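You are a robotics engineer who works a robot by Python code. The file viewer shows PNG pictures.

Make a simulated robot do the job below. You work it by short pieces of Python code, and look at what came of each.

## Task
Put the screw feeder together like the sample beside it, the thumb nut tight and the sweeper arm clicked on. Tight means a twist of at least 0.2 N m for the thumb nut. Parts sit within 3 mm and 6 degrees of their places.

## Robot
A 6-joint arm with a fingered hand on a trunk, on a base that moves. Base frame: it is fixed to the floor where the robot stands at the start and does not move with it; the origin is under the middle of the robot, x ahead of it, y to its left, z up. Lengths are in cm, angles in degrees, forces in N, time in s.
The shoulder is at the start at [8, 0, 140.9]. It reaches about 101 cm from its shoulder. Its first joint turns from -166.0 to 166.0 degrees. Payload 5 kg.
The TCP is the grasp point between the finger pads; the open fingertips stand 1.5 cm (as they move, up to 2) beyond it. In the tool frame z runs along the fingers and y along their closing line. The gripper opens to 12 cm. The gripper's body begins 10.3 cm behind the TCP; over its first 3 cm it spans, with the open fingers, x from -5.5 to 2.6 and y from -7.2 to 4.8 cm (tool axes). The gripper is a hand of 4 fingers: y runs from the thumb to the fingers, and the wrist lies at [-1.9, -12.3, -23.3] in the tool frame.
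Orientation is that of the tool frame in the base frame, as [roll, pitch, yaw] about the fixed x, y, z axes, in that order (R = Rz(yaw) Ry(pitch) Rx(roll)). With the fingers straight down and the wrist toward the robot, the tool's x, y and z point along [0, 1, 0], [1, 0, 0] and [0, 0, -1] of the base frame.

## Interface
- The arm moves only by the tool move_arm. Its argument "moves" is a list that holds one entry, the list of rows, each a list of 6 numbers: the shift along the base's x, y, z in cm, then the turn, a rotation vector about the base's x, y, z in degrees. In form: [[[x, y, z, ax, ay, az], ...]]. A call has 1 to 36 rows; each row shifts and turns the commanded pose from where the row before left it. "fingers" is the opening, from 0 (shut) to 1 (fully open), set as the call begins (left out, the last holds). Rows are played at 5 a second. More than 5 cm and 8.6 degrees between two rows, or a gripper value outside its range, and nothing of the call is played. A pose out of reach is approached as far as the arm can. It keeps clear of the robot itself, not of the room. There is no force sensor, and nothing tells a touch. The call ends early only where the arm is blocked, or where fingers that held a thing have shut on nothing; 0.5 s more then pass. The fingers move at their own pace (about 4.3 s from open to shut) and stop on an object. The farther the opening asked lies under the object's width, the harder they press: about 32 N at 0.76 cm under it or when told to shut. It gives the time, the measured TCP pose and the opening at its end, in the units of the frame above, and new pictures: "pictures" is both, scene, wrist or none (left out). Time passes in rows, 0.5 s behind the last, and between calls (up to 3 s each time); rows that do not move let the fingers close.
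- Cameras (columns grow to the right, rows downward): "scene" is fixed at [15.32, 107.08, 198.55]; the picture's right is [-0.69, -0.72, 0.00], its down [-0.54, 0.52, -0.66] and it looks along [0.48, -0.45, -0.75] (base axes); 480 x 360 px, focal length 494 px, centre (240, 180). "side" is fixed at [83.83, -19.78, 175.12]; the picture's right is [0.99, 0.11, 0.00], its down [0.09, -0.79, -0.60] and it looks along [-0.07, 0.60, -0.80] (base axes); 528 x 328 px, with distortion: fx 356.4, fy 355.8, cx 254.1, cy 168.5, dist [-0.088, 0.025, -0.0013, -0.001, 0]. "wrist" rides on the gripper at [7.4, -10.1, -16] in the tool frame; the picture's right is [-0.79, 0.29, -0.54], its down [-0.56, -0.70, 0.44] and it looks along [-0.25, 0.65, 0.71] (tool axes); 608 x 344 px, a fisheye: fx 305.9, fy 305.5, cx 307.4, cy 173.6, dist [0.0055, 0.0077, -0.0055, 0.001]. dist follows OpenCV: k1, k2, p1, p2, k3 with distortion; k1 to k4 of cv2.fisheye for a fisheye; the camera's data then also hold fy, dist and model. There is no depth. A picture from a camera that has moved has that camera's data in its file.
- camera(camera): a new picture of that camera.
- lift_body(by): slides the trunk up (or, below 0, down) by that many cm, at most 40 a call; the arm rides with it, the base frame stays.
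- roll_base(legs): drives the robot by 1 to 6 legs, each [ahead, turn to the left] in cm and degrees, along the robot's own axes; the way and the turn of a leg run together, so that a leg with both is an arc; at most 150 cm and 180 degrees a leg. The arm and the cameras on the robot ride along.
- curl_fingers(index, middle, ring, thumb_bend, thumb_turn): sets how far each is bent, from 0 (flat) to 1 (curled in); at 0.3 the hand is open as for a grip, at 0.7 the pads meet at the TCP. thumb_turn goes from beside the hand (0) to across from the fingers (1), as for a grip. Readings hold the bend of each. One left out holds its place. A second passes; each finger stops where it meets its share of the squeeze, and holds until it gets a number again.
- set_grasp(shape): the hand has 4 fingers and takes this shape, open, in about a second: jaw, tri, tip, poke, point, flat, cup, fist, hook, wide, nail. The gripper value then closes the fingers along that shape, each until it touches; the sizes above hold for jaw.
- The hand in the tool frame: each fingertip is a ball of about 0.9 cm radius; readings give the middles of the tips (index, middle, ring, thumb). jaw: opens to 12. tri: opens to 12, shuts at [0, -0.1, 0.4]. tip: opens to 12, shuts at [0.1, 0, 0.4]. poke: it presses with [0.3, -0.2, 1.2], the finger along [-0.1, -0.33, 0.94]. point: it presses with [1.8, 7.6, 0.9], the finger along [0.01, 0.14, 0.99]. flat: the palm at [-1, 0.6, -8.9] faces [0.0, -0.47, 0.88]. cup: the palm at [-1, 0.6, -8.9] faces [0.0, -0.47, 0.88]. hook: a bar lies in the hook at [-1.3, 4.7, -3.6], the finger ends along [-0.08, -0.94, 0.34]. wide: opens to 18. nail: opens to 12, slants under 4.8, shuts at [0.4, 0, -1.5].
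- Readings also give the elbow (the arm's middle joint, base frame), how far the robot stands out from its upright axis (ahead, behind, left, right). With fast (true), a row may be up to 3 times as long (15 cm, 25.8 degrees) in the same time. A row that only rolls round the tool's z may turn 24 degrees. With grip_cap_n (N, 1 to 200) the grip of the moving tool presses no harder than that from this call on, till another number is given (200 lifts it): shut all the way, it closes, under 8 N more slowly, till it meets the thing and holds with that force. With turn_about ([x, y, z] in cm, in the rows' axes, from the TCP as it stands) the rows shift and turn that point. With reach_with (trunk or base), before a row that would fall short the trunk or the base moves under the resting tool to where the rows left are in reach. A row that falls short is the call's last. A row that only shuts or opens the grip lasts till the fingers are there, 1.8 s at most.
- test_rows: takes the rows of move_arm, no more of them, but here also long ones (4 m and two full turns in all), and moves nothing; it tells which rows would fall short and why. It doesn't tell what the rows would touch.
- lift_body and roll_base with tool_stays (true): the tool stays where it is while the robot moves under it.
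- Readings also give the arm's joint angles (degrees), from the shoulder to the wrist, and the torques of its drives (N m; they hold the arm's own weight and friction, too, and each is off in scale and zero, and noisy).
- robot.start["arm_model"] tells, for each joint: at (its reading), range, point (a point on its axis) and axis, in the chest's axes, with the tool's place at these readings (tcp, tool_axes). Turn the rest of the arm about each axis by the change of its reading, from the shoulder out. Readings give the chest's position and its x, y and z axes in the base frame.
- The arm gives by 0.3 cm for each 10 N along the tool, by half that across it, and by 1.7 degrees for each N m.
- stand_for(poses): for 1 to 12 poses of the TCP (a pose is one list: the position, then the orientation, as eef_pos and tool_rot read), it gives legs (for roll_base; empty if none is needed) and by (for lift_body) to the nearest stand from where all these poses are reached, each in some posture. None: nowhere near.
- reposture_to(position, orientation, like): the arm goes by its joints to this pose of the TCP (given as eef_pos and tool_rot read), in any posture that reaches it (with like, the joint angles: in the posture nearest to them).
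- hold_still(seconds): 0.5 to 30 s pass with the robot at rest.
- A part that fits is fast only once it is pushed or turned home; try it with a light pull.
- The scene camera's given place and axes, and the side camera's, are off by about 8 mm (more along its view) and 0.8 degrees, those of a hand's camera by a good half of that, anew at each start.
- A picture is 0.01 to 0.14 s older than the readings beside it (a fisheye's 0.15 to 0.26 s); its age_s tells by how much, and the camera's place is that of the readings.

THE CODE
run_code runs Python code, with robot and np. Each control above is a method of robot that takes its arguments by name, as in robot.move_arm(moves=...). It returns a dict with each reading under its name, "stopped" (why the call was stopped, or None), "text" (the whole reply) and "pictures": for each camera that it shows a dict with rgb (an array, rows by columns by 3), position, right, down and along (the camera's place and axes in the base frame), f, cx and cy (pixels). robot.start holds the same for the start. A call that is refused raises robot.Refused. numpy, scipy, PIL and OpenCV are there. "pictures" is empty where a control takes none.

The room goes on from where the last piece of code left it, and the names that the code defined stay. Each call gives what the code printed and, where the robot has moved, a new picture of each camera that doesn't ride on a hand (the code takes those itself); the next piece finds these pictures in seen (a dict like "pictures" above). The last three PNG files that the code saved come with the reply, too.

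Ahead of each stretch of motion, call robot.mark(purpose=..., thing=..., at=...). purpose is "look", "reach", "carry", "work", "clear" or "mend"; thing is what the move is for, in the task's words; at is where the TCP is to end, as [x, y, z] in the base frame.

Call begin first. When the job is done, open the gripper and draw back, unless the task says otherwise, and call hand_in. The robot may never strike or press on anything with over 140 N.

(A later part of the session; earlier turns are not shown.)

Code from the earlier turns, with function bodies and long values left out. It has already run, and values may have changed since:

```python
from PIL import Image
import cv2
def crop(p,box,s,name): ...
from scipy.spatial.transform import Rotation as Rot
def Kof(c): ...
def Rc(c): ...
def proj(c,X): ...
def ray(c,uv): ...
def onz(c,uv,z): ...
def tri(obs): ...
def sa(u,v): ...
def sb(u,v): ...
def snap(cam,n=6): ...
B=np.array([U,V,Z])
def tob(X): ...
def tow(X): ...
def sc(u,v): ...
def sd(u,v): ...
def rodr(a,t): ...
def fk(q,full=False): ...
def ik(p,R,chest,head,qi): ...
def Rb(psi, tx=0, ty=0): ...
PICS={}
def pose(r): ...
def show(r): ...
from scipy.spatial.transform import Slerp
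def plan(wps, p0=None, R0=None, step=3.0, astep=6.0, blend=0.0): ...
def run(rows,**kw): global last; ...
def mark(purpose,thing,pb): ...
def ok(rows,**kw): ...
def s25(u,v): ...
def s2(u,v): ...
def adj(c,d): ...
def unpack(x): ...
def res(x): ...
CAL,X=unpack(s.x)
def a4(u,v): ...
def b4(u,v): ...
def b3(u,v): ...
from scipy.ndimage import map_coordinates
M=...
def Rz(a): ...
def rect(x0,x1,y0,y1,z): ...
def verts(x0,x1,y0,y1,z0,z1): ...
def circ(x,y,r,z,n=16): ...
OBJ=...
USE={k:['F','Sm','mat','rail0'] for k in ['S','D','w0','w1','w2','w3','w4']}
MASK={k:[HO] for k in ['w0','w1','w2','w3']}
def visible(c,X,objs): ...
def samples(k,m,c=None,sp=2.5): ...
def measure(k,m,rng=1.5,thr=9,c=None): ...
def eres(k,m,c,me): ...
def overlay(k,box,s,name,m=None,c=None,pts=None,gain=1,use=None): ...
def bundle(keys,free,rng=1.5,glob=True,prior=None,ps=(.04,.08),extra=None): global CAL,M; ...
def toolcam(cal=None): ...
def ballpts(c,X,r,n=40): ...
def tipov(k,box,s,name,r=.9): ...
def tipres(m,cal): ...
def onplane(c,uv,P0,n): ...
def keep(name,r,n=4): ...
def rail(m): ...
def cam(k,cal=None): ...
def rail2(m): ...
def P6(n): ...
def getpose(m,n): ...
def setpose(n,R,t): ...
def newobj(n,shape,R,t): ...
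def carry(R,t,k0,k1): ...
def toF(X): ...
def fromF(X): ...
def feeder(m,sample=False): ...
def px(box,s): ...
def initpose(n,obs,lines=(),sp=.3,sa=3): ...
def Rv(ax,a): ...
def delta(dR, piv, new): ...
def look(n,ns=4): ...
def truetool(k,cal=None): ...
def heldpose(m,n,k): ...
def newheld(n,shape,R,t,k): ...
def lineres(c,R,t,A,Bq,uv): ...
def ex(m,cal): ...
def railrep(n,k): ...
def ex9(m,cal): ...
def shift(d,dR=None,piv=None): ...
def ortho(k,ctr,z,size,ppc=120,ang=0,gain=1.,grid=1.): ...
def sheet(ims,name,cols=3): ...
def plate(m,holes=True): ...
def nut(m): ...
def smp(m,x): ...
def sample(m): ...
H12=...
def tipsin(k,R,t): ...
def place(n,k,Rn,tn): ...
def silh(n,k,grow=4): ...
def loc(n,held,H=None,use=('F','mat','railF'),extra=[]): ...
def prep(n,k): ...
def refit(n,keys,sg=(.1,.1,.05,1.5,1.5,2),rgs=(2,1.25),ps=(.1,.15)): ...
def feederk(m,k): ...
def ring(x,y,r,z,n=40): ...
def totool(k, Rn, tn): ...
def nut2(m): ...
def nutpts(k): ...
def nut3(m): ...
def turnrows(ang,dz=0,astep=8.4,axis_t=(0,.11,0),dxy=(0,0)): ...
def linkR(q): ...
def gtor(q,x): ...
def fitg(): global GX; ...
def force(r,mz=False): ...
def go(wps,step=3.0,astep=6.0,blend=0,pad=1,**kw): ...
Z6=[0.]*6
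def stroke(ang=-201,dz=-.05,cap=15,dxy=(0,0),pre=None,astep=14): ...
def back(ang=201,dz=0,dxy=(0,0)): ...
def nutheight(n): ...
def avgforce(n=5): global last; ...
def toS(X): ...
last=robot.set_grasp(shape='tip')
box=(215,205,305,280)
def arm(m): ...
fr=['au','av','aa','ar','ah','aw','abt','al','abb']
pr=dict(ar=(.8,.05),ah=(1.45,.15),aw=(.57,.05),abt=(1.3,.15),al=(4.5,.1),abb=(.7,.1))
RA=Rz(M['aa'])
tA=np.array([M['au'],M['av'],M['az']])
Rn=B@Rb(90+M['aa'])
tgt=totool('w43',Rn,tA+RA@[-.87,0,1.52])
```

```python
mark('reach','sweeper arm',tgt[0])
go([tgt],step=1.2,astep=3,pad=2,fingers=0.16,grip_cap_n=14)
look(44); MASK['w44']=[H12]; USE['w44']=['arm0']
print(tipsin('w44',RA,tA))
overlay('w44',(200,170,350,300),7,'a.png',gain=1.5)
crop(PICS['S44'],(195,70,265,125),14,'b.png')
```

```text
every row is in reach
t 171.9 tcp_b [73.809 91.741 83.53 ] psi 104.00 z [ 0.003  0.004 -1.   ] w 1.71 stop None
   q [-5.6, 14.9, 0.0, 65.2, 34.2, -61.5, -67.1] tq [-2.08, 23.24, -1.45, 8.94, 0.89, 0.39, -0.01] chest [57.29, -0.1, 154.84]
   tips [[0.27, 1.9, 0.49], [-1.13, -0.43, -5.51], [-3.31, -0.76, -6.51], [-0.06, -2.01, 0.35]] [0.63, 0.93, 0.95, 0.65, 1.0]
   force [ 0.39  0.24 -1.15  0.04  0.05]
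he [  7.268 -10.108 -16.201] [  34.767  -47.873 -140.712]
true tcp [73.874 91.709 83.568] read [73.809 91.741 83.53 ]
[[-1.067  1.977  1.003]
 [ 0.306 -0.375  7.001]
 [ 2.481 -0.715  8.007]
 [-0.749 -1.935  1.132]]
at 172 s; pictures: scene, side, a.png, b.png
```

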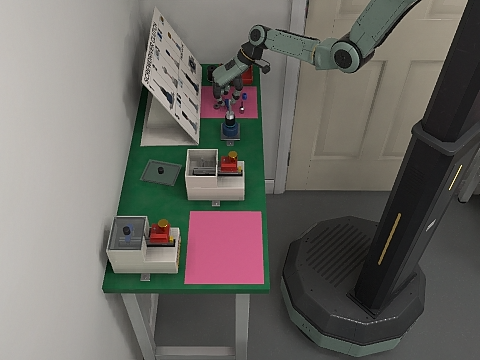

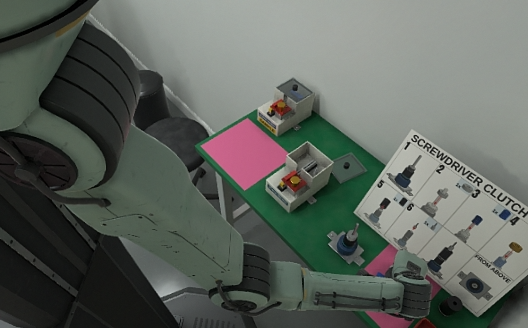

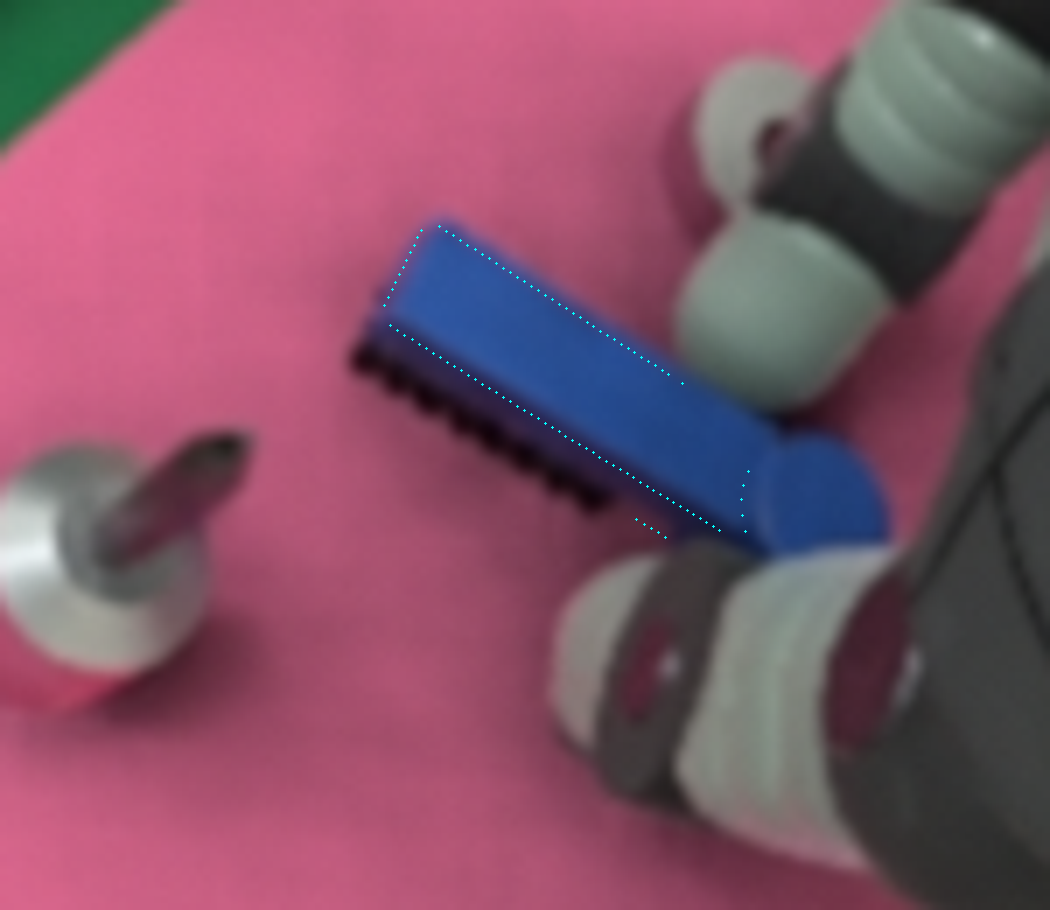

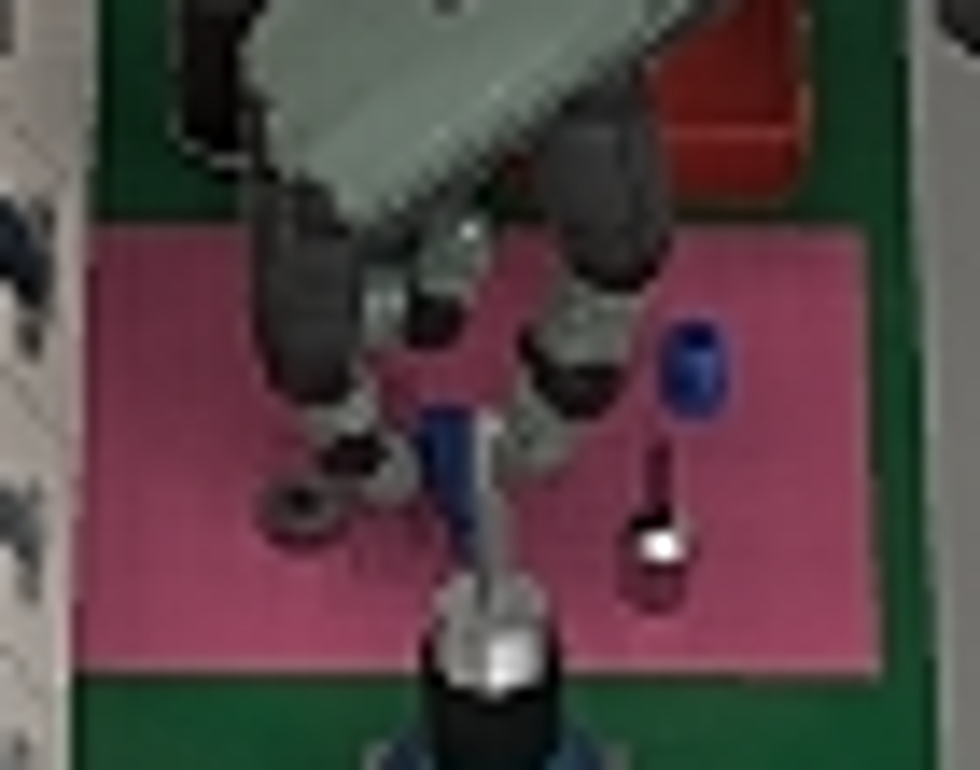

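```python
f7=px((200,170,350,300),7)
HA=np.array([f7(*p) for p in [(900,910),(800,850),(600,800),(535,700),(560,580),(680,525),(770,540),(890,530),(930,470),(900,330),(830,410),(770,425),(690,390),(660,320),(690,230),(830,40),(900,-20)]]+[(400,84),(440,88),(608,150),(608,344),(330,344)])
MASK['w44']=[HA]
for rg in (2.5,1.25,1.): bundle(['w43','w44'],fr+['az'],rg,glob=False,ps=(.05,.05),prior=dict(pr,az=(82.08,.05)))
RA=Rz(M['aa']); tA=np.array([M['au'],M['av'],M['az']]); print(tipsin('w44',RA,tA))
overlay('w44',(200,170,350,300),7,'a.png',gain=1.5)
```

```text
au=74.682(0.060) av=91.873(0.069) aa=14.284(0.654) ar=0.787(0.026) ah=1.469(0.090) aw=0.576(0.013) abt=1.364(0.087) al=4.588(0.057) abb=0.700(0.100) az=82.090(0.050)
w43 [ 0.021 -0.023  0.01   0.01   0.009 -0.   ]  n 60 med 0.04
w44 [-0.025  0.028 -0.004 -0.01  -0.009  0.001]  n 54 med 0.07
au=74.683(0.060) av=91.874(0.069) aa=14.289(0.656) ar=0.787(0.025) ah=1.469(0.087) aw=0.576(0.013) abt=1.363(0.087) al=4.585(0.056) abb=0.700(0.100) az=82.090(0.050)
w43 [ 0.021 -0.022  0.011  0.01   0.009 -0.001]  n 60 med 0.04
w44 [-0.026  0.027 -0.004 -0.01  -0.009  0.002]  n 55 med 0.06
au=74.683(0.060) av=91.874(0.069) aa=14.289(0.655) ar=0.787(0.025) ah=1.469(0.087) aw=0.576(0.013) abt=1.363(0.087) al=4.585(0.056) abb=0.700(0.100) az=82.090(0.050)
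w43 [ 0.021 -0.022  0.011  0.01   0.009 -0.001]  n 60 med 0.04
w44 [-0.026  0.027 -0.004 -0.01  -0.009  0.002]  n 55 med 0.06
true tcp [73.875 91.676 83.542] read [73.809 91.741 83.53 ]
[[-1.091  1.91   0.967]
 [ 0.277 -0.444  6.965]
 [ 2.452 -0.788  7.971]
 [-0.782 -2.002  1.097]]
at 172 s; pictures: a.png
```

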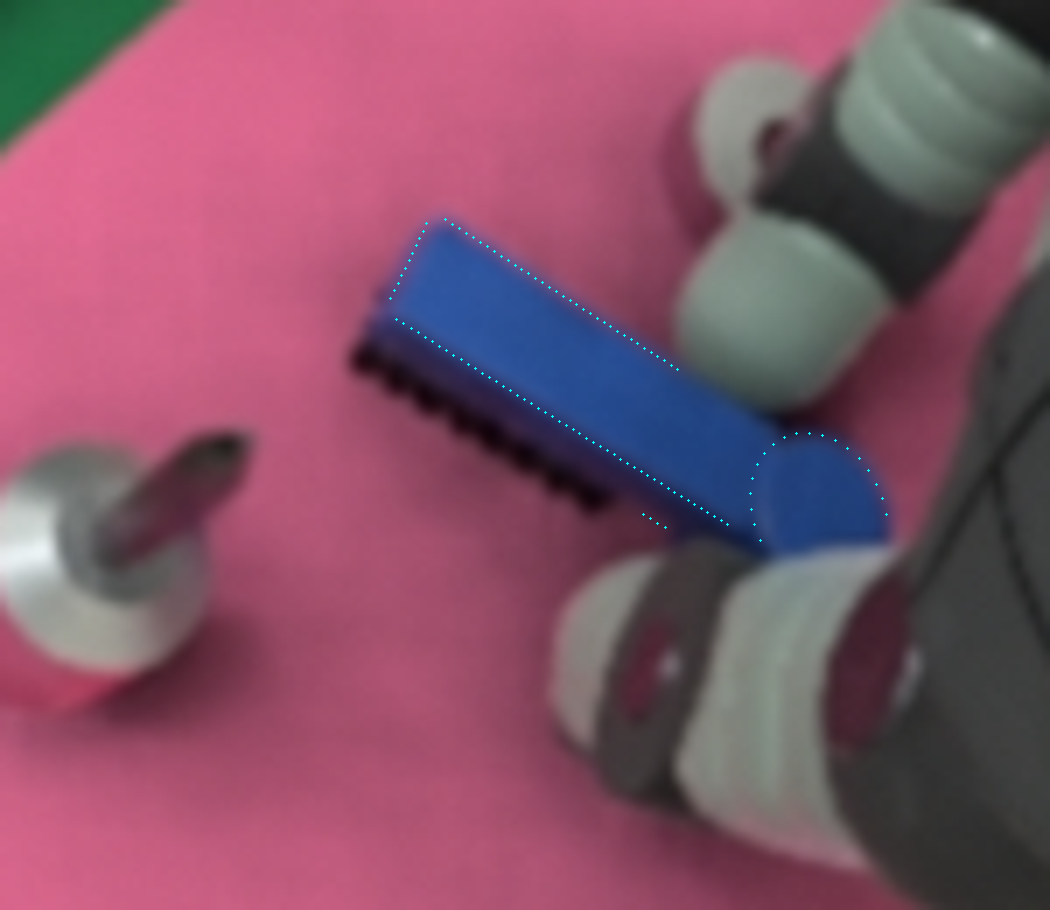

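```python
run([Z6,Z6],fingers=0,grip_cap_n=14); print(force(last,True))
look(45); USE['w45']=['arm0']; MASK['w45']=[HA]
print(tipsin('w45',RA,tA))
overlay('w45',(200,170,350,300),7,'a.png',gain=1.5)
```

```text
t 173.4 tcp_b [73.802 91.735 83.51 ] psi 104.00 z [ 0.003  0.004 -1.   ] w 0.66 stop None
   q [-5.6, 14.9, 0.0, 65.2, 34.2, -61.5, -67.1] tq [-2.14, 24.05, -1.24, 8.92, 0.88, 0.22, 0.08] chest [57.3, -0.1, 154.84]
   tips [[0.28, 1.25, 0.51], [-1.04, -0.48, -6.57], [-3.33, -0.64, -7.31], [-0.05, -1.28, 0.27]] [0.67, 0.98, 1.0, 0.68, 1.0]
[ 0.07 -0.76  0.08 -0.03  0.05]
he [  7.268 -10.108 -16.201] [  34.773  -47.866 -140.715]
true tcp [73.867 91.702 83.548] read [73.802 91.735 83.51 ]
[[-1.105  1.288  0.951]
 [ 0.182 -0.47   8.031]
 [ 2.468 -0.644  8.778]
 [-0.789 -1.244  1.185]]
at 173 s; pictures: scene, side, a.png
```

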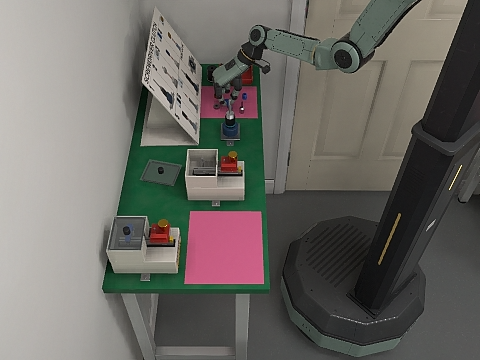

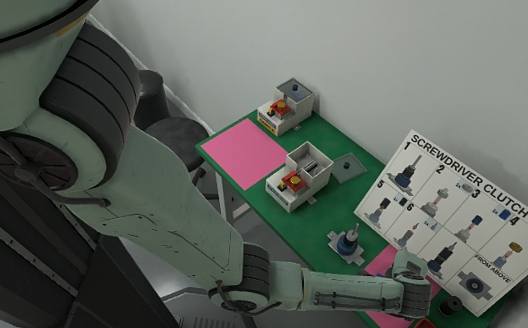

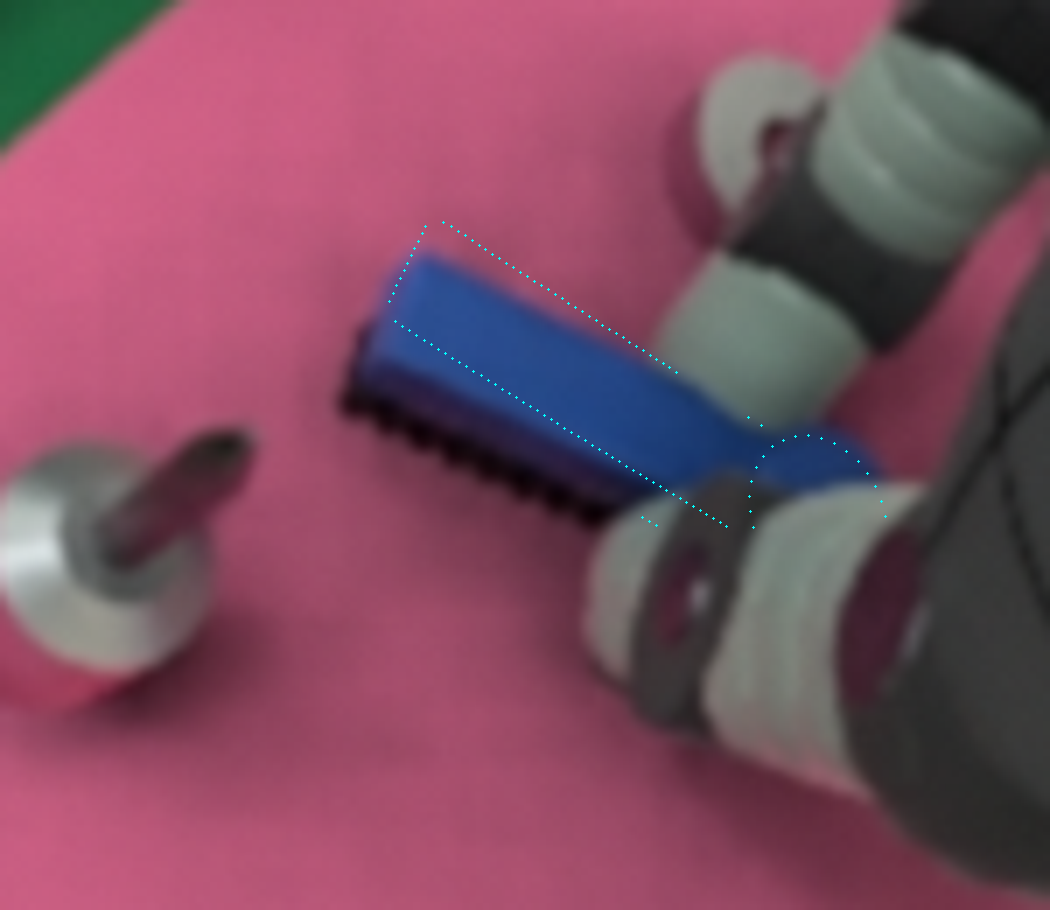

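```python
M.update(aby=.5)
def arm(m):
    g=type('o',(),m); x1=-np.sqrt(g.ar**2-g.aw**2)-.15
    C=circ(0,0,g.ar,g.ah,32); E=C[:12]+C[20:]
    Eb=[e for e in circ(0,0,g.ar,0,32)][18:30]
    E=E+Eb+[((-g.al,s*g.aw,g.abt),(x1,s*g.aw,g.abt)) for s in(-1,1)]+[((-g.al,-g.aw,g.abt),(-g.al,g.aw,g.abt)),((-g.al,-g.aw,g.abb),(x1-.2,-g.aw,g.abb)),((-g.al+.1,-g.aby,0),(-1.75,-g.aby,0))]
    return np.array(E,float),np.zeros((0,6))
for rg in (2.5,1.5,1.25): bundle(['w43','w44'],fr+['az','aby'],rg,glob=False,ps=(.05,.05),prior=dict(pr,az=(82.08,.05)))
RA=Rz(M['aa']); tA=np.array([M['au'],M['av'],M['az']])
overlay('w44',(230,185,340,285),9,'a.png',gain=1.8)
CAL['w45']=CAL['w44'].copy()
HB=np.array([f7(*p) for p in [(900,910),(800,800),(620,740),(570,640),(590,520),(720,455),(790,475),(900,465),(940,440),(900,330),(830,405),(770,415),(690,375),(640,350),(690,250),(830,40),(900,-20)]]+[(400,84),(440,88),(608,150),(608,344),(330,344)])
newheld('ah_',arm,Rz(6)@RA,tA+RA@[0,.08,0],'w45'); USE['w45']=['ah_']; MASK['w45']=[HB]
refit('ah_',['w45'],sg=(.2,.2,.03,6,.5,6),rgs=(3,2,1.25),ps=(.03,.03))
overlay('w45',(230,185,340,285),9,'b.png',gain=1.8)
R_,t_=heldpose(M,'ah_','w45'); print(R_,t_)
```

```text
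au=74.678(0.061) av=91.868(0.067) aa=14.440(0.562) ar=0.786(0.026) ah=1.475(0.085) aw=0.577(0.013) abt=1.385(0.075) al=4.584(0.057) abb=0.674(0.087) az=82.089(0.050) aby=0.461(0.045)
w43 [ 0.021 -0.023  0.011  0.011  0.009 -0.   ]  n 81 med 0.06
w44 [-0.025  0.028 -0.004 -0.01  -0.009  0.001]  n 72 med 0.07
au=74.682(0.061) av=91.877(0.066) aa=14.331(0.551) ar=0.789(0.026) ah=1.461(0.084) aw=0.576(0.013) abt=1.361(0.070) al=4.582(0.058) abb=0.705(0.078) az=82.090(0.050) aby=0.475(0.042)
w43 [ 0.022 -0.022  0.011  0.01   0.009 -0.001]  n 71 med 0.04
w44 [-0.026  0.027 -0.004 -0.01  -0.009  0.002]  n 76 med 0.07
au=74.682(0.061) av=91.880(0.066) aa=14.299(0.545) ar=0.791(0.026) ah=1.457(0.083) aw=0.575(0.013) abt=1.354(0.069) al=4.584(0.057) abb=0.715(0.076) az=82.090(0.050) aby=0.479(0.042)
w43 [ 0.022 -0.022  0.01   0.01   0.009 -0.001]  n 81 med 0.05
w44 [-0.026  0.027 -0.003 -0.009 -0.009  0.002]  n 76 med 0.08
ah_x=0.768(0.078) ah_y=0.017(0.062) ah_z=-1.435(0.030) ah_a=-3.928(1.550) ah_b=0.186(0.495) ah_c=7.220(1.057)
w45 [-0. -0. -0. -0. -0. -0.]  n 64 med 0.16
ah_x=0.750(0.066) ah_y=0.017(0.062) ah_z=-1.435(0.030) ah_a=-3.892(1.574) ah_b=0.178(0.495) ah_c=7.245(1.077)
w45 [-0. -0. -0.  0.  0.  0.]  n 64 med 0.16
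ah_x=0.740(0.066) ah_y=0.023(0.062) ah_z=-1.435(0.030) ah_a=-3.970(1.555) ah_b=0.176(0.494) ah_c=7.396(1.068)
w45 [0. 0. 0. 0. 0. 0.]  n 63 med 0.15
[[ 0.931 -0.364 -0.016]
 [ 0.364  0.929  0.064]
 [-0.008 -0.066  0.998]] [74.583 91.908 82.116]
at 173 s; pictures: a.png, b.png
```

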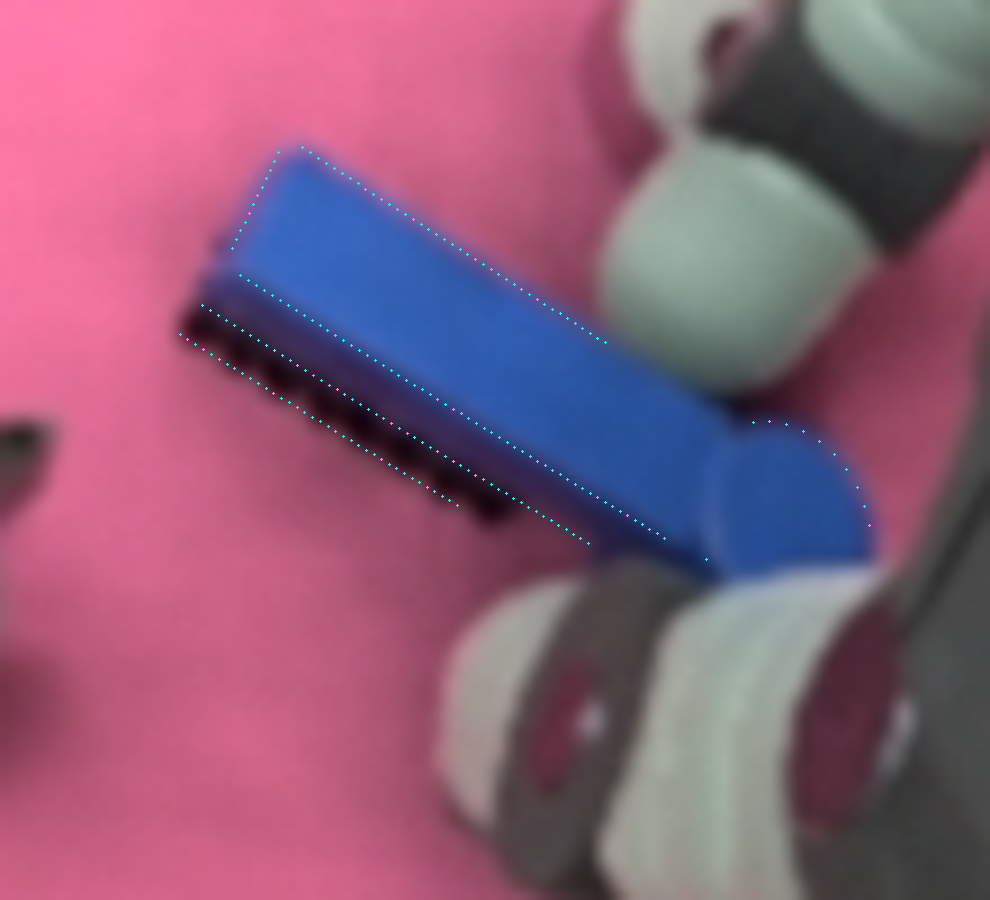

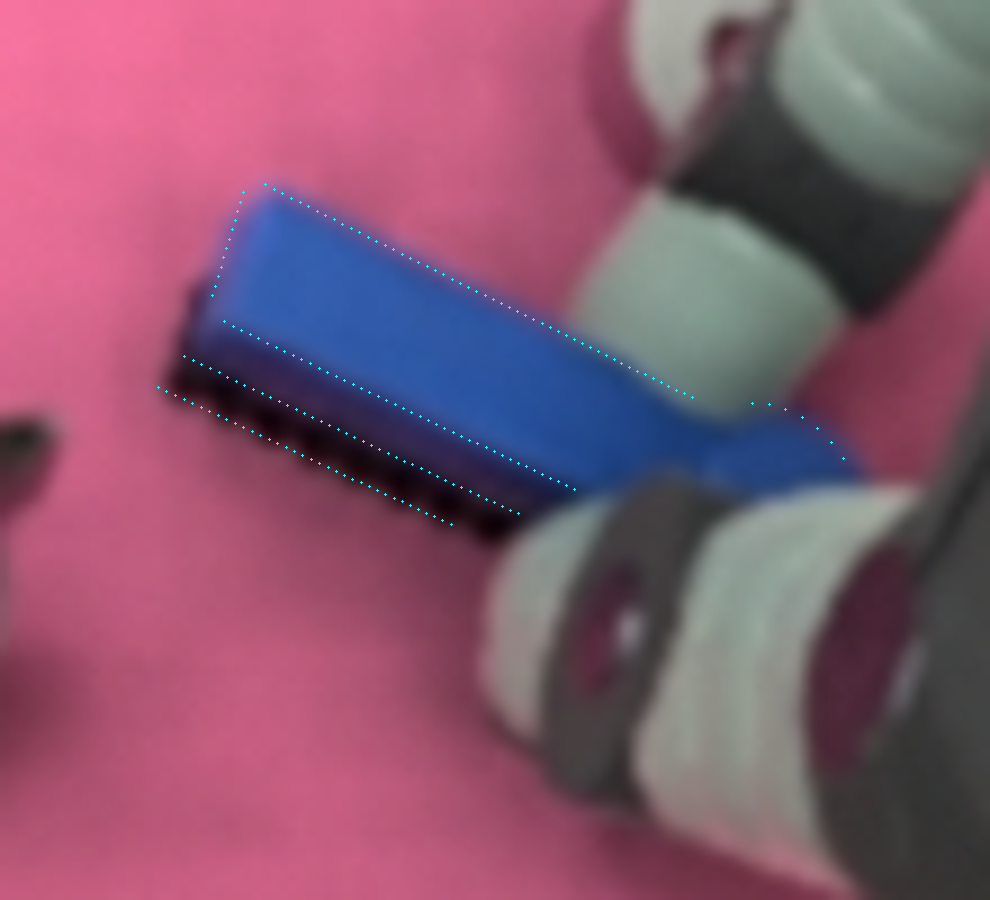

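```python
def arm(m):
    g=type('o',(),m); x1=-np.sqrt(g.ar**2-g.aw**2)-.15
    C=circ(0,0,g.ar,g.ah,48); E=C[:17]+C[31:]
    Eb=[e for e in circ(0,0,g.ar,0,32)][18:30]
    E=E+Eb+[((-g.al,s*g.aw,g.abt),(x1,s*g.aw,g.abt)) for s in(-1,1)]+[((-g.al,-.1,g.abb),(-g.al,g.aw,g.abb)),((-g.al,-g.aw,g.abb),(x1-.2,-g.aw,g.abb)),((-g.al+.1,-g.aby,0),(-1.6,-g.aby,0))]
    return np.array(E,float),np.zeros((0,6))
M['al']=4.45; pr['al']=(4.5,.15)
for rg in (2.5,1.5,1.25): bundle(['w43','w44'],fr+['az','aby'],rg,glob=False,ps=(.05,.05),prior=dict(pr,az=(82.08,.05)))
overlay('w44',(230,185,340,285),9,'a.png',gain=1.8)
CAL['w45']=CAL['w44'].copy()
refit('ah_',['w45'],sg=(.2,.2,.04,6,1.5,6),rgs=(2,1.25),ps=(.03,.03))
overlay('w45',(230,185,340,285),9,'b.png',gain=1.8)
R_,t_=heldpose(M,'ah_','w45'); print(R_,t_)
```

```text
au=74.708(0.060) av=91.887(0.067) aa=14.379(0.557) ar=0.791(0.026) ah=1.450(0.085) aw=0.577(0.013) abt=1.366(0.071) al=4.517(0.073) abb=0.696(0.080) az=82.086(0.050) aby=0.473(0.042)
w43 [ 0.028 -0.021  0.01   0.009  0.012 -0.002]  n 74 med 0.06
w44 [-0.03   0.024 -0.006 -0.009 -0.011  0.002]  n 74 med 0.05
au=74.709(0.060) av=91.890(0.067) aa=14.357(0.545) ar=0.792(0.026) ah=1.445(0.085) aw=0.577(0.013) abt=1.360(0.069) al=4.515(0.069) abb=0.706(0.078) az=82.086(0.050) aby=0.478(0.042)
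w43 [ 0.029 -0.02   0.01   0.009  0.012 -0.002]  n 71 med 0.05
w44 [-0.031  0.024 -0.006 -0.009 -0.011  0.002]  n 79 med 0.05
au=74.710(0.060) av=91.892(0.066) aa=14.336(0.544) ar=0.793(0.026) ah=1.441(0.085) aw=0.576(0.013) abt=1.355(0.068) al=4.517(0.069) abb=0.713(0.076) az=82.086(0.050) aby=0.481(0.041)
w43 [ 0.028 -0.02   0.009  0.009  0.012 -0.002]  n 77 med 0.06
w44 [-0.031  0.023 -0.006 -0.008 -0.011  0.002]  n 79 med 0.06
ah_x=0.686(0.089) ah_y=0.005(0.063) ah_z=-1.433(0.040) ah_a=-4.231(1.512) ah_b=0.191(1.370) ah_c=7.317(1.292)
w45 [ 0.  0. -0.  0. -0.  0.]  n 60 med 0.11
ah_x=0.669(0.087) ah_y=0.011(0.064) ah_z=-1.433(0.040) ah_a=-4.215(1.578) ah_b=0.161(1.369) ah_c=7.436(1.317)
w45 [ 0.  0.  0.  0. -0.  0.]  n 59 med 0.13
[[ 0.931 -0.364 -0.018]
 [ 0.365  0.929  0.068]
 [-0.009 -0.07   0.998]] [74.517 91.879 82.118]
at 173 s; pictures: a.png, b.png
```

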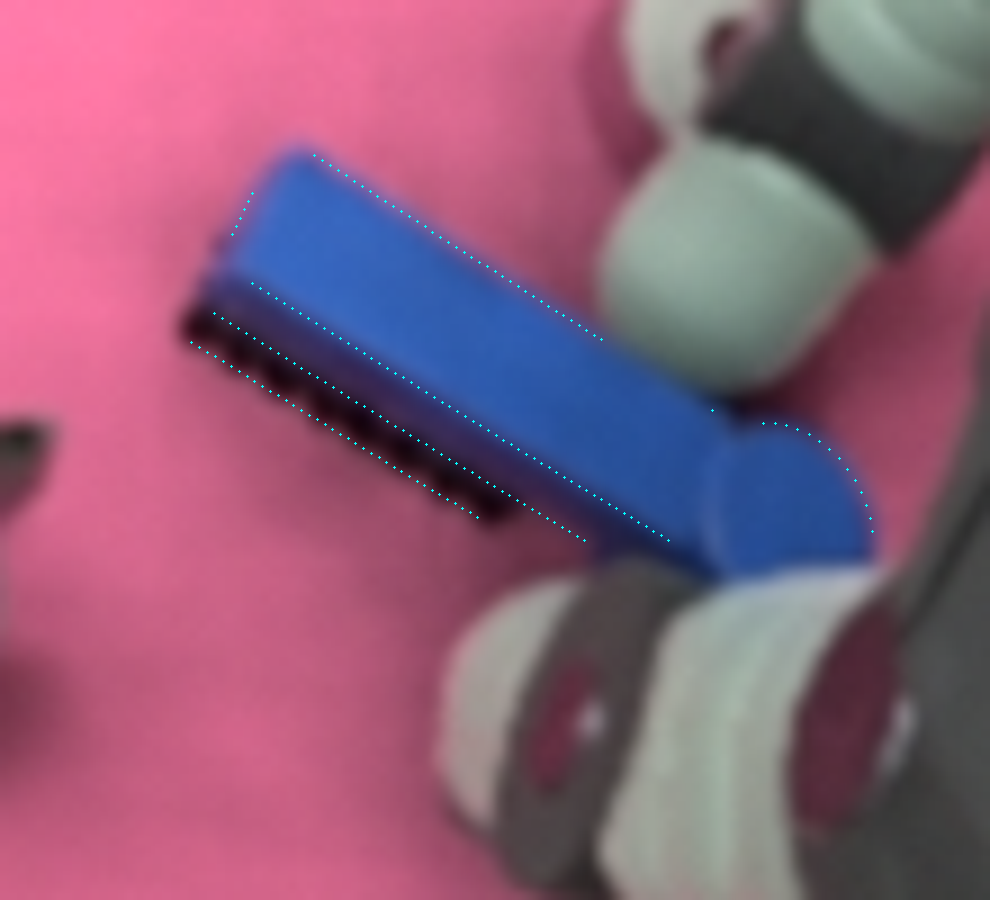

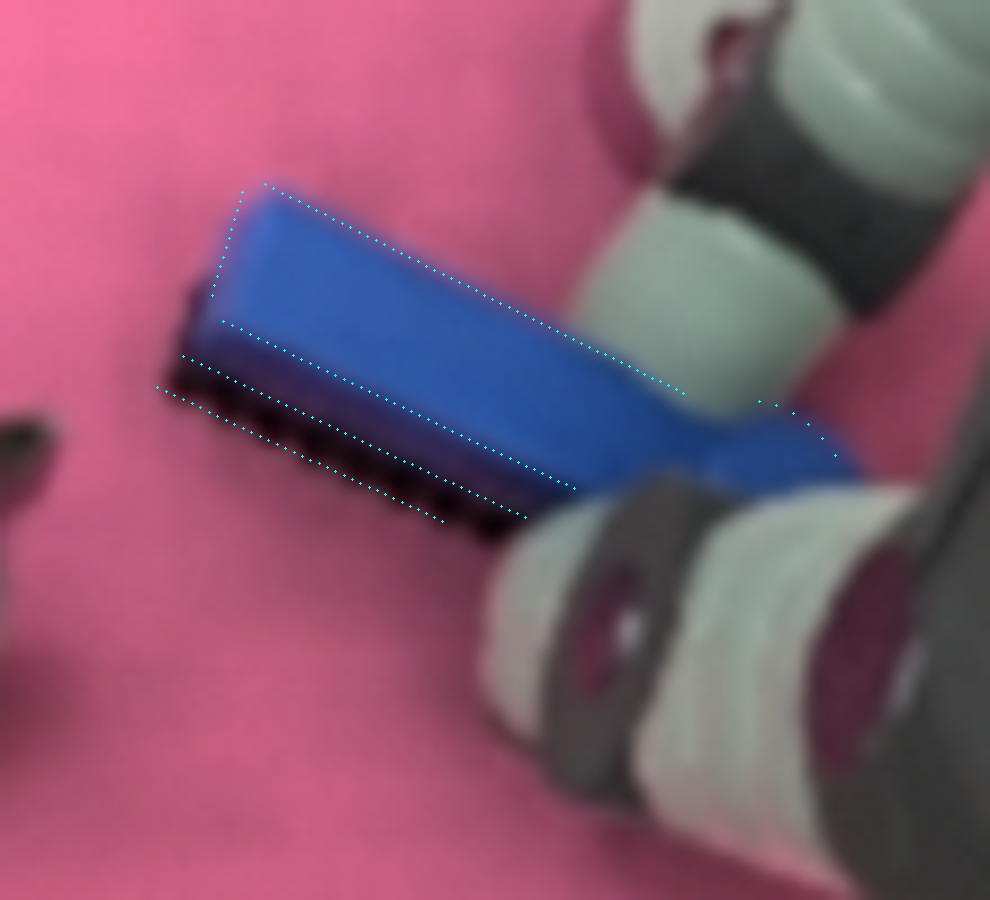

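```python
from scipy.ndimage import gaussian_filter
SS=5
def camrays(k,box):
    c=cam(k); xs=np.arange(box[0]-1,box[2]+1.1,2.); ys=np.arange(box[1]-1,box[3]+1.1,2.)
    g=np.array([[Rc(c)@ray(c,(x,y)) for x in xs] for y in ys])
    X=box[0]-.5+(np.arange((box[2]-box[0])*SS)+.5)/SS; Y=box[1]-.5+(np.arange((box[3]-box[1])*SS)+.5)/SS
    XX,YY=np.meshgrid(X,Y); rs_=np.random.RandomState(0); XX=XX+(rs_.rand(*XX.shape)-.5)/SS; YY=YY+(rs_.rand(*XX.shape)-.5)/SS
    return np.stack([map_coordinates(g[...,i],[(YY-ys[0])/2,(XX-xs[0])/2],order=1,mode='nearest') for i in range(3)],-1).astype(np.float32)
def cast(o,d,prims):
    T=np.full(d.shape[:2],1e9,np.float32); ID=np.zeros(d.shape[:2],np.int8); inv=1/np.where(np.abs(d)<1e-9,1e-9,d); o=o.astype(np.float32)
    for p_ in prims:
        if p_[0]=='b':
            b=np.array(p_[1],np.float32); lo=(b[0::2]-o)*inv; hi=(b[1::2]-o)*inv; mn=np.minimum(lo,hi); mx=np.maximum(lo,hi)
            tn=np.maximum(np.maximum(mn[...,0],mn[...,1]),mn[...,2]); tf=np.minimum(np.minimum(mx[...,0],mx[...,1]),mx[...,2])
            h=(tn<tf)&(tn<T); T[h]=tn[h]; ID[h]=np.array(p_[2])[mn[h].argmax(1)]
        else:
            x,y,r,z0,z1=p_[1]; ox,oy=o[0]-x,o[1]-y; a=d[...,0]**2+d[...,1]**2; tc=-(ox*d[...,0]+oy*d[...,1])/a
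            q=(r*r-(ox+tc*d[...,0])**2-(oy+tc*d[...,1])**2)/a; sq=np.sqrt(np.maximum(q,0)); l_=(z0-o[2])*inv[...,2]; h_=(z1-o[2])*inv[...,2]
            zn=np.minimum(l_,h_); tn=np.maximum(tc-sq,zn); tf=np.minimum(tc+sq,np.maximum(l_,h_)); h=(q>0)&(tn<tf)&(tn<T); T[h]=tn[h]; ID[h]=np.where(zn[h]>(tc-sq)[h],p_[2][1],p_[2][0])
    return ID
def armprims(m):
    g=type('o',(),m)
    return [('b',(-g.al,0,-g.aw,g.aw,g.abb,g.abt),(1,2,3)),('b',(-g.al+g.abx0,-g.abx1,-g.aby,g.aby,0,g.abb),(4,4,4)),('c',(0,0,g.ar,0,g.abt),(5,6)),('c',(0,0,g.ar,g.abt,g.ah),(7,6))]
RAYS={}
def cover(k,box,R,t,prims,sig,nf=8):
    if (k,box) not in RAYS: RAYS[k,box]=camrays(k,box)
    c=cam(k); ID=cast((c['position']-t)@R,RAYS[k,box]@(Rc(c)@R).astype(np.float32),prims); h,w=box[3]-box[1],box[2]-box[0]
    return np.stack([gaussian_filter(cv2.resize((ID==i).astype(np.float32),(w,h),interpolation=cv2.INTER_AREA),sig) for i in range(nf)],-1)
def pmask(k,box,cv_,dil=2):
    mk=np.zeros(PICS[k]['rgb'].shape[:2],np.uint8)
    for pl in MASK.get(k,[]): cv2.fillPoly(mk,[np.round(pl).astype(np.int32)],1)
    return (mk[box[1]:box[3],box[0]:box[2]]==0)&(cv2.dilate((cv_[...,0]<.7).astype(np.uint8),np.ones((2*dil+1,)*2,np.uint8))>0)
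def presid(k,box,cv_,sel,sp=9.,img=False):
    I=PICS[k]['f32'][box[1]:box[3],box[0]:box[2]]; yy,xx=np.nonzero(sel); C=cv_[sel]
    def basis(sp):
        gx=np.arange(0,I.shape[1]+sp,sp); gy=np.arange(0,I.shape[0]+sp,sp)
        return (np.maximum(0,1-np.abs(xx[:,None]-gx)/sp)[:,:,None]*np.maximum(0,1-np.abs(yy[:,None]-gy)/sp)[:,None,:]).reshape(len(xx),-1)
    b0=basis(sp); b1=basis(2.5*sp); A=np.hstack([C*10]+[C[:,:1]*b0]+[C[:,i:i+1]*b1*.5 for i in range(1,C.shape[1])]); A=A[:,np.abs(A).max(0)>1e-3]
    x=np.linalg.solve(A.T@A+.05*np.eye(A.shape[1]),A.T@I[sel]); P_=A@x
    if img: o=I.copy(); o[sel]=P_; return I,o
    return (P_-I[sel]).ravel()
def pfit(views,free,prior,primf=armprims,it=4,noise=6.,show_=None):
    # views: (key, box, posefn(m,k), blur name)
    global M
    m=dict(M); cov=lambda m,v: cover(v[0],v[1],*v[2](m,v[0])[:2],primf(m),m[v[3]])
    st=np.array([.4 if (f[-2:] in('_a','_b','_c') or f in('aa',)) else .015 for f in free])
    for i in range(it):
        sels=[pmask(v[0],v[1],cov(m,v)) for v in views]
        rs=lambda m: np.concatenate([presid(v[0],v[1],cov(m,v),s) for v,s in zip(views,sels)])
        r0=rs(m); Jm=np.array([(rs(dict(m,**{f:m[f]+s}))-rs(dict(m,**{f:m[f]-s})))/2/s for f,s in zip(free,st)]).T
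        w=1/(1+(r0/6)**2)/noise**2; p0=np.array([prior.get(f,(M[f],3))[0] for f in free]); ps_=np.array([prior.get(f,(0,3))[1] for f in free])
        Hh=Jm.T@(Jm*w[:,None])+np.diag(ps_**-2.); dx=-np.linalg.solve(Hh,Jm.T@(w*r0)+(np.array([m[f] for f in free])-p0)/ps_**2)
        for f,d_ in zip(free,dx): m[f]+=d_
    sg=np.sqrt(np.diag(np.linalg.inv(Hh))); print('rms %.2f'%np.sqrt((r0**2).mean()),' '.join('%s=%.3f(%.3f)'%(f,m[f],s) for f,s in zip(free,sg))); M=m
    if show_:
        ims=[]
        for v,s in zip(views,sels):
            I,o=presid(v[0],v[1],cov(m,v),s,img=True); row=np.clip(np.hstack([I*1.6,o*1.6,128+5*(I-o)]),0,255).astype(np.uint8); ims.append(cv2.resize(row,(1500,int(1500*row.shape[0]/row.shape[1])),interpolation=cv2.INTER_CUBIC))
        Image.fromarray(np.vstack(ims)).save(show_)
M.update(abx0=0.,abx1=1.5,sgw=.8,sgS=.5,sgD=.6)
import time; t0=time.time()
V0=[('w43',(220,215,290,278),OBJ['arm0'],'sgw'),('w44',(244,195,334,260),OBJ['arm0'],'sgw')]
pfit(V0,fr+['aby','abx0','abx1','sgw'],dict(pr,sgw=(.8,.3)),show_='a.png',it=3); print(time.time()-t0)
```

```text
rms 2.18 au=74.704(0.008) av=91.889(0.007) aa=14.313(0.085) ar=0.793(0.008) ah=1.437(0.019) aw=0.572(0.003) abt=1.347(0.010) al=4.540(0.009) abb=0.693(0.015) aby=0.480(0.007) abx0=0.107(0.006) abx1=1.567(0.014) sgw=1.168(0.022)
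2.4084510803222656
at 173 s; pictures: a.png
```

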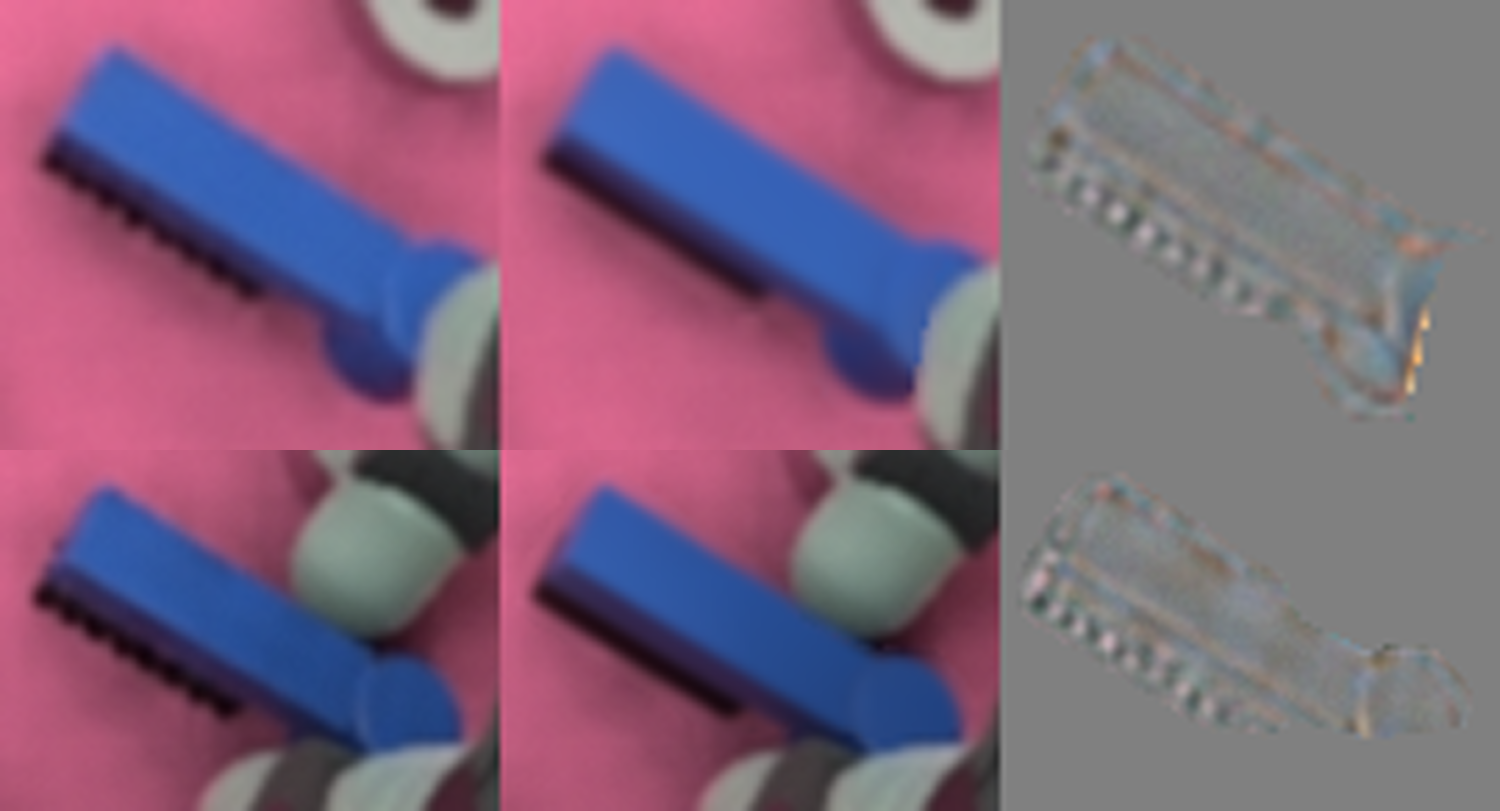

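```python
HB=np.array([f7(*p) for p in [(900,910),(800,800),(620,740),(570,640),(585,540),(620,500),(720,457),(790,478),(900,470),(930,440),(900,330),(850,400),(830,418),(780,415),(760,415),(690,385),(640,355),(690,250),(830,40),(900,-20)]]+[(400,84),(440,88),(608,150),(608,344),(330,344)])
MASK['w45']=[HB]
BH=(240,196,336,256)
def hfit(k,sg=(.2,.2,.05,6,3,6),extra=[],it=4):
    pfit([(k,BH,OBJ['ah_'],'sgw')]+extra,P6('ah_'),{a_:(M[a_],s_) for a_,s_ in zip(P6('ah_'),sg)},show_='a.png',it=it)
M['ah_x']=.8
hfit('w45')
R_,t_=heldpose(M,'ah_','w45'); print(R_,t_); print(tipsin('w45',R_,t_))
```

```text
rms 1.88 ah_x=0.912(0.010) ah_y=0.012(0.012) ah_z=-1.448(0.018) ah_a=-4.607(0.295) ah_b=-1.076(0.270) ah_c=6.379(0.205)
[[ 0.937 -0.347 -0.04 ]
 [ 0.349  0.935  0.07 ]
 [ 0.013 -0.079  0.997]] [74.753 91.94  82.103]
true tcp [73.867 91.702 83.548] read [73.802 91.735 83.51 ]
[[-1.037  1.282  1.057]
 [ 0.149 -1.158  7.949]
 [ 2.414 -1.632  8.63 ]
 [-0.991 -1.28   1.086]]
at 173 s; pictures: a.png
```

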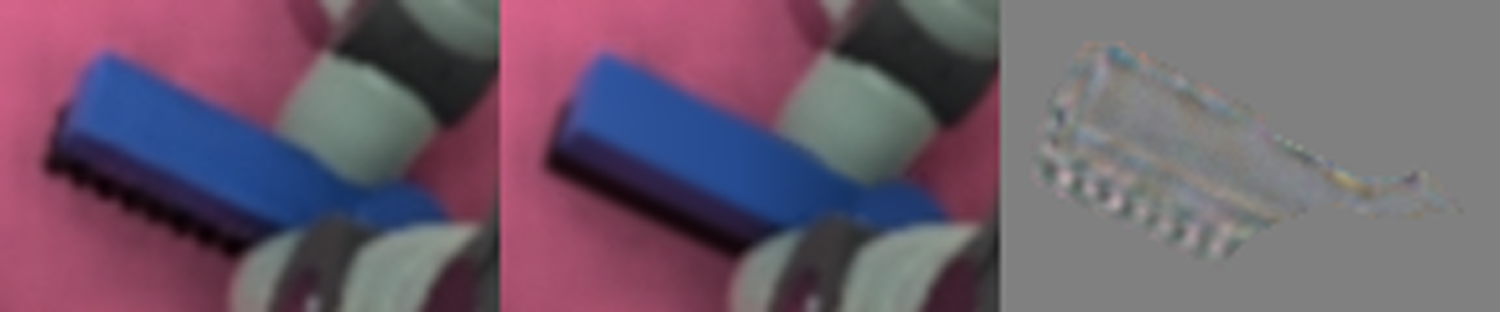

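```python
SH=np.array([2.99,3.98,0.]); RF=Rz(M['fa'])
tgt=place('ah_','w45',RF,fromF(SH+[0,0,11.9])); print(tgt[0])
mark('carry','sweeper arm',tgt[0]-[0,0,3.55])
p0,R0=pose(last); p0=tob(p0); sl=Slerp([0,1],Rot.from_matrix([R0,tgt[1]]))
wps=[(p0+[0,0,4.5],R0),((71.5,93.8,96),sl(.2).as_matrix()),((61,96.5,100.8),sl(.5).as_matrix()),((42,98.3,99.5),sl(.95).as_matrix()),tgt]
go(wps,step=3.2,blend=2,pad=2)
look(46); k='w46'; MASK[k]=[H12,HB,silh('ah_',k,6)]; USE[k]=['F','mat','railF','plF','Sm']
for rg in (2.5,1.25): bundle([k],[],rg,glob=False,ps=(.1,.15))
MASK[k]=[HB]; hfit(k,sg=(.1,.1,.05,3,5,3))
R_,t_=heldpose(M,'ah_',k); print(R_,toF(t_)); print(tipsin(k,R_,t_))
overlay(k,(100,60,460,344),4,'b.png',gain=1.3,pts=np.array([fromF(p) for p in np.vstack([ring(2.99,3.98,.3,9.33,10),ring(2.99,3.98,.75,8.33,16)])]))
crop(PICS['S46'],(170,100,250,190),12,'c.png')
```

```text
[37.461 98.511 95.307]
every row is in reach
t 177.6 tcp_b [37.419 98.346 95.39 ] psi 83.63 z [-0.007  0.083 -0.997] w 0.7 stop None
   q [-60.3, 3.5, 0.0, 98.1, -13.8, -62.3, 22.1] tq [-1.81, 19.74, -1.33, 10.92, -0.26, 1.23, 0.03] chest [57.31, -0.11, 154.84]
   tips [[0.28, 1.25, 0.51], [-1.05, -0.29, -6.86], [-3.33, -0.48, -7.82], [0.1, -1.32, 0.25]] [0.67, 1.0, 1.0, 0.68, 1.0]
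   force [ 0.41 -1.09  0.33  0.01  0.05]
he [  7.411  -9.806 -15.902] [  34.74   -47.995 -140.621]

w46 [-0.001  0.014  0.045  0.246 -0.168 -0.379]  n 718 med 0.15

w46 [-0.003  0.011  0.032  0.26  -0.159 -0.398]  n 725 med 0.12
rms 6.80 ah_x=1.012(0.016) ah_y=0.028(0.015) ah_z=-1.437(0.022) ah_a=-0.748(0.405) ah_b=-5.288(0.440) ah_c=3.013(0.279)
[[ 0.995  0.05  -0.085]
 [-0.055  0.997 -0.061]
 [ 0.082  0.065  0.995]] [ 2.98   4.009 11.925]
true tcp [37.393 98.469 95.349] read [37.419 98.346 95.39 ]
[[-1.135  1.271  1.058]
 [ 0.778 -0.468  8.253]
 [ 3.123 -0.794  8.996]
 [-1.07  -1.309  1.267]]
at 178 s; pictures: scene, side, a.png, b.png, c.png
```

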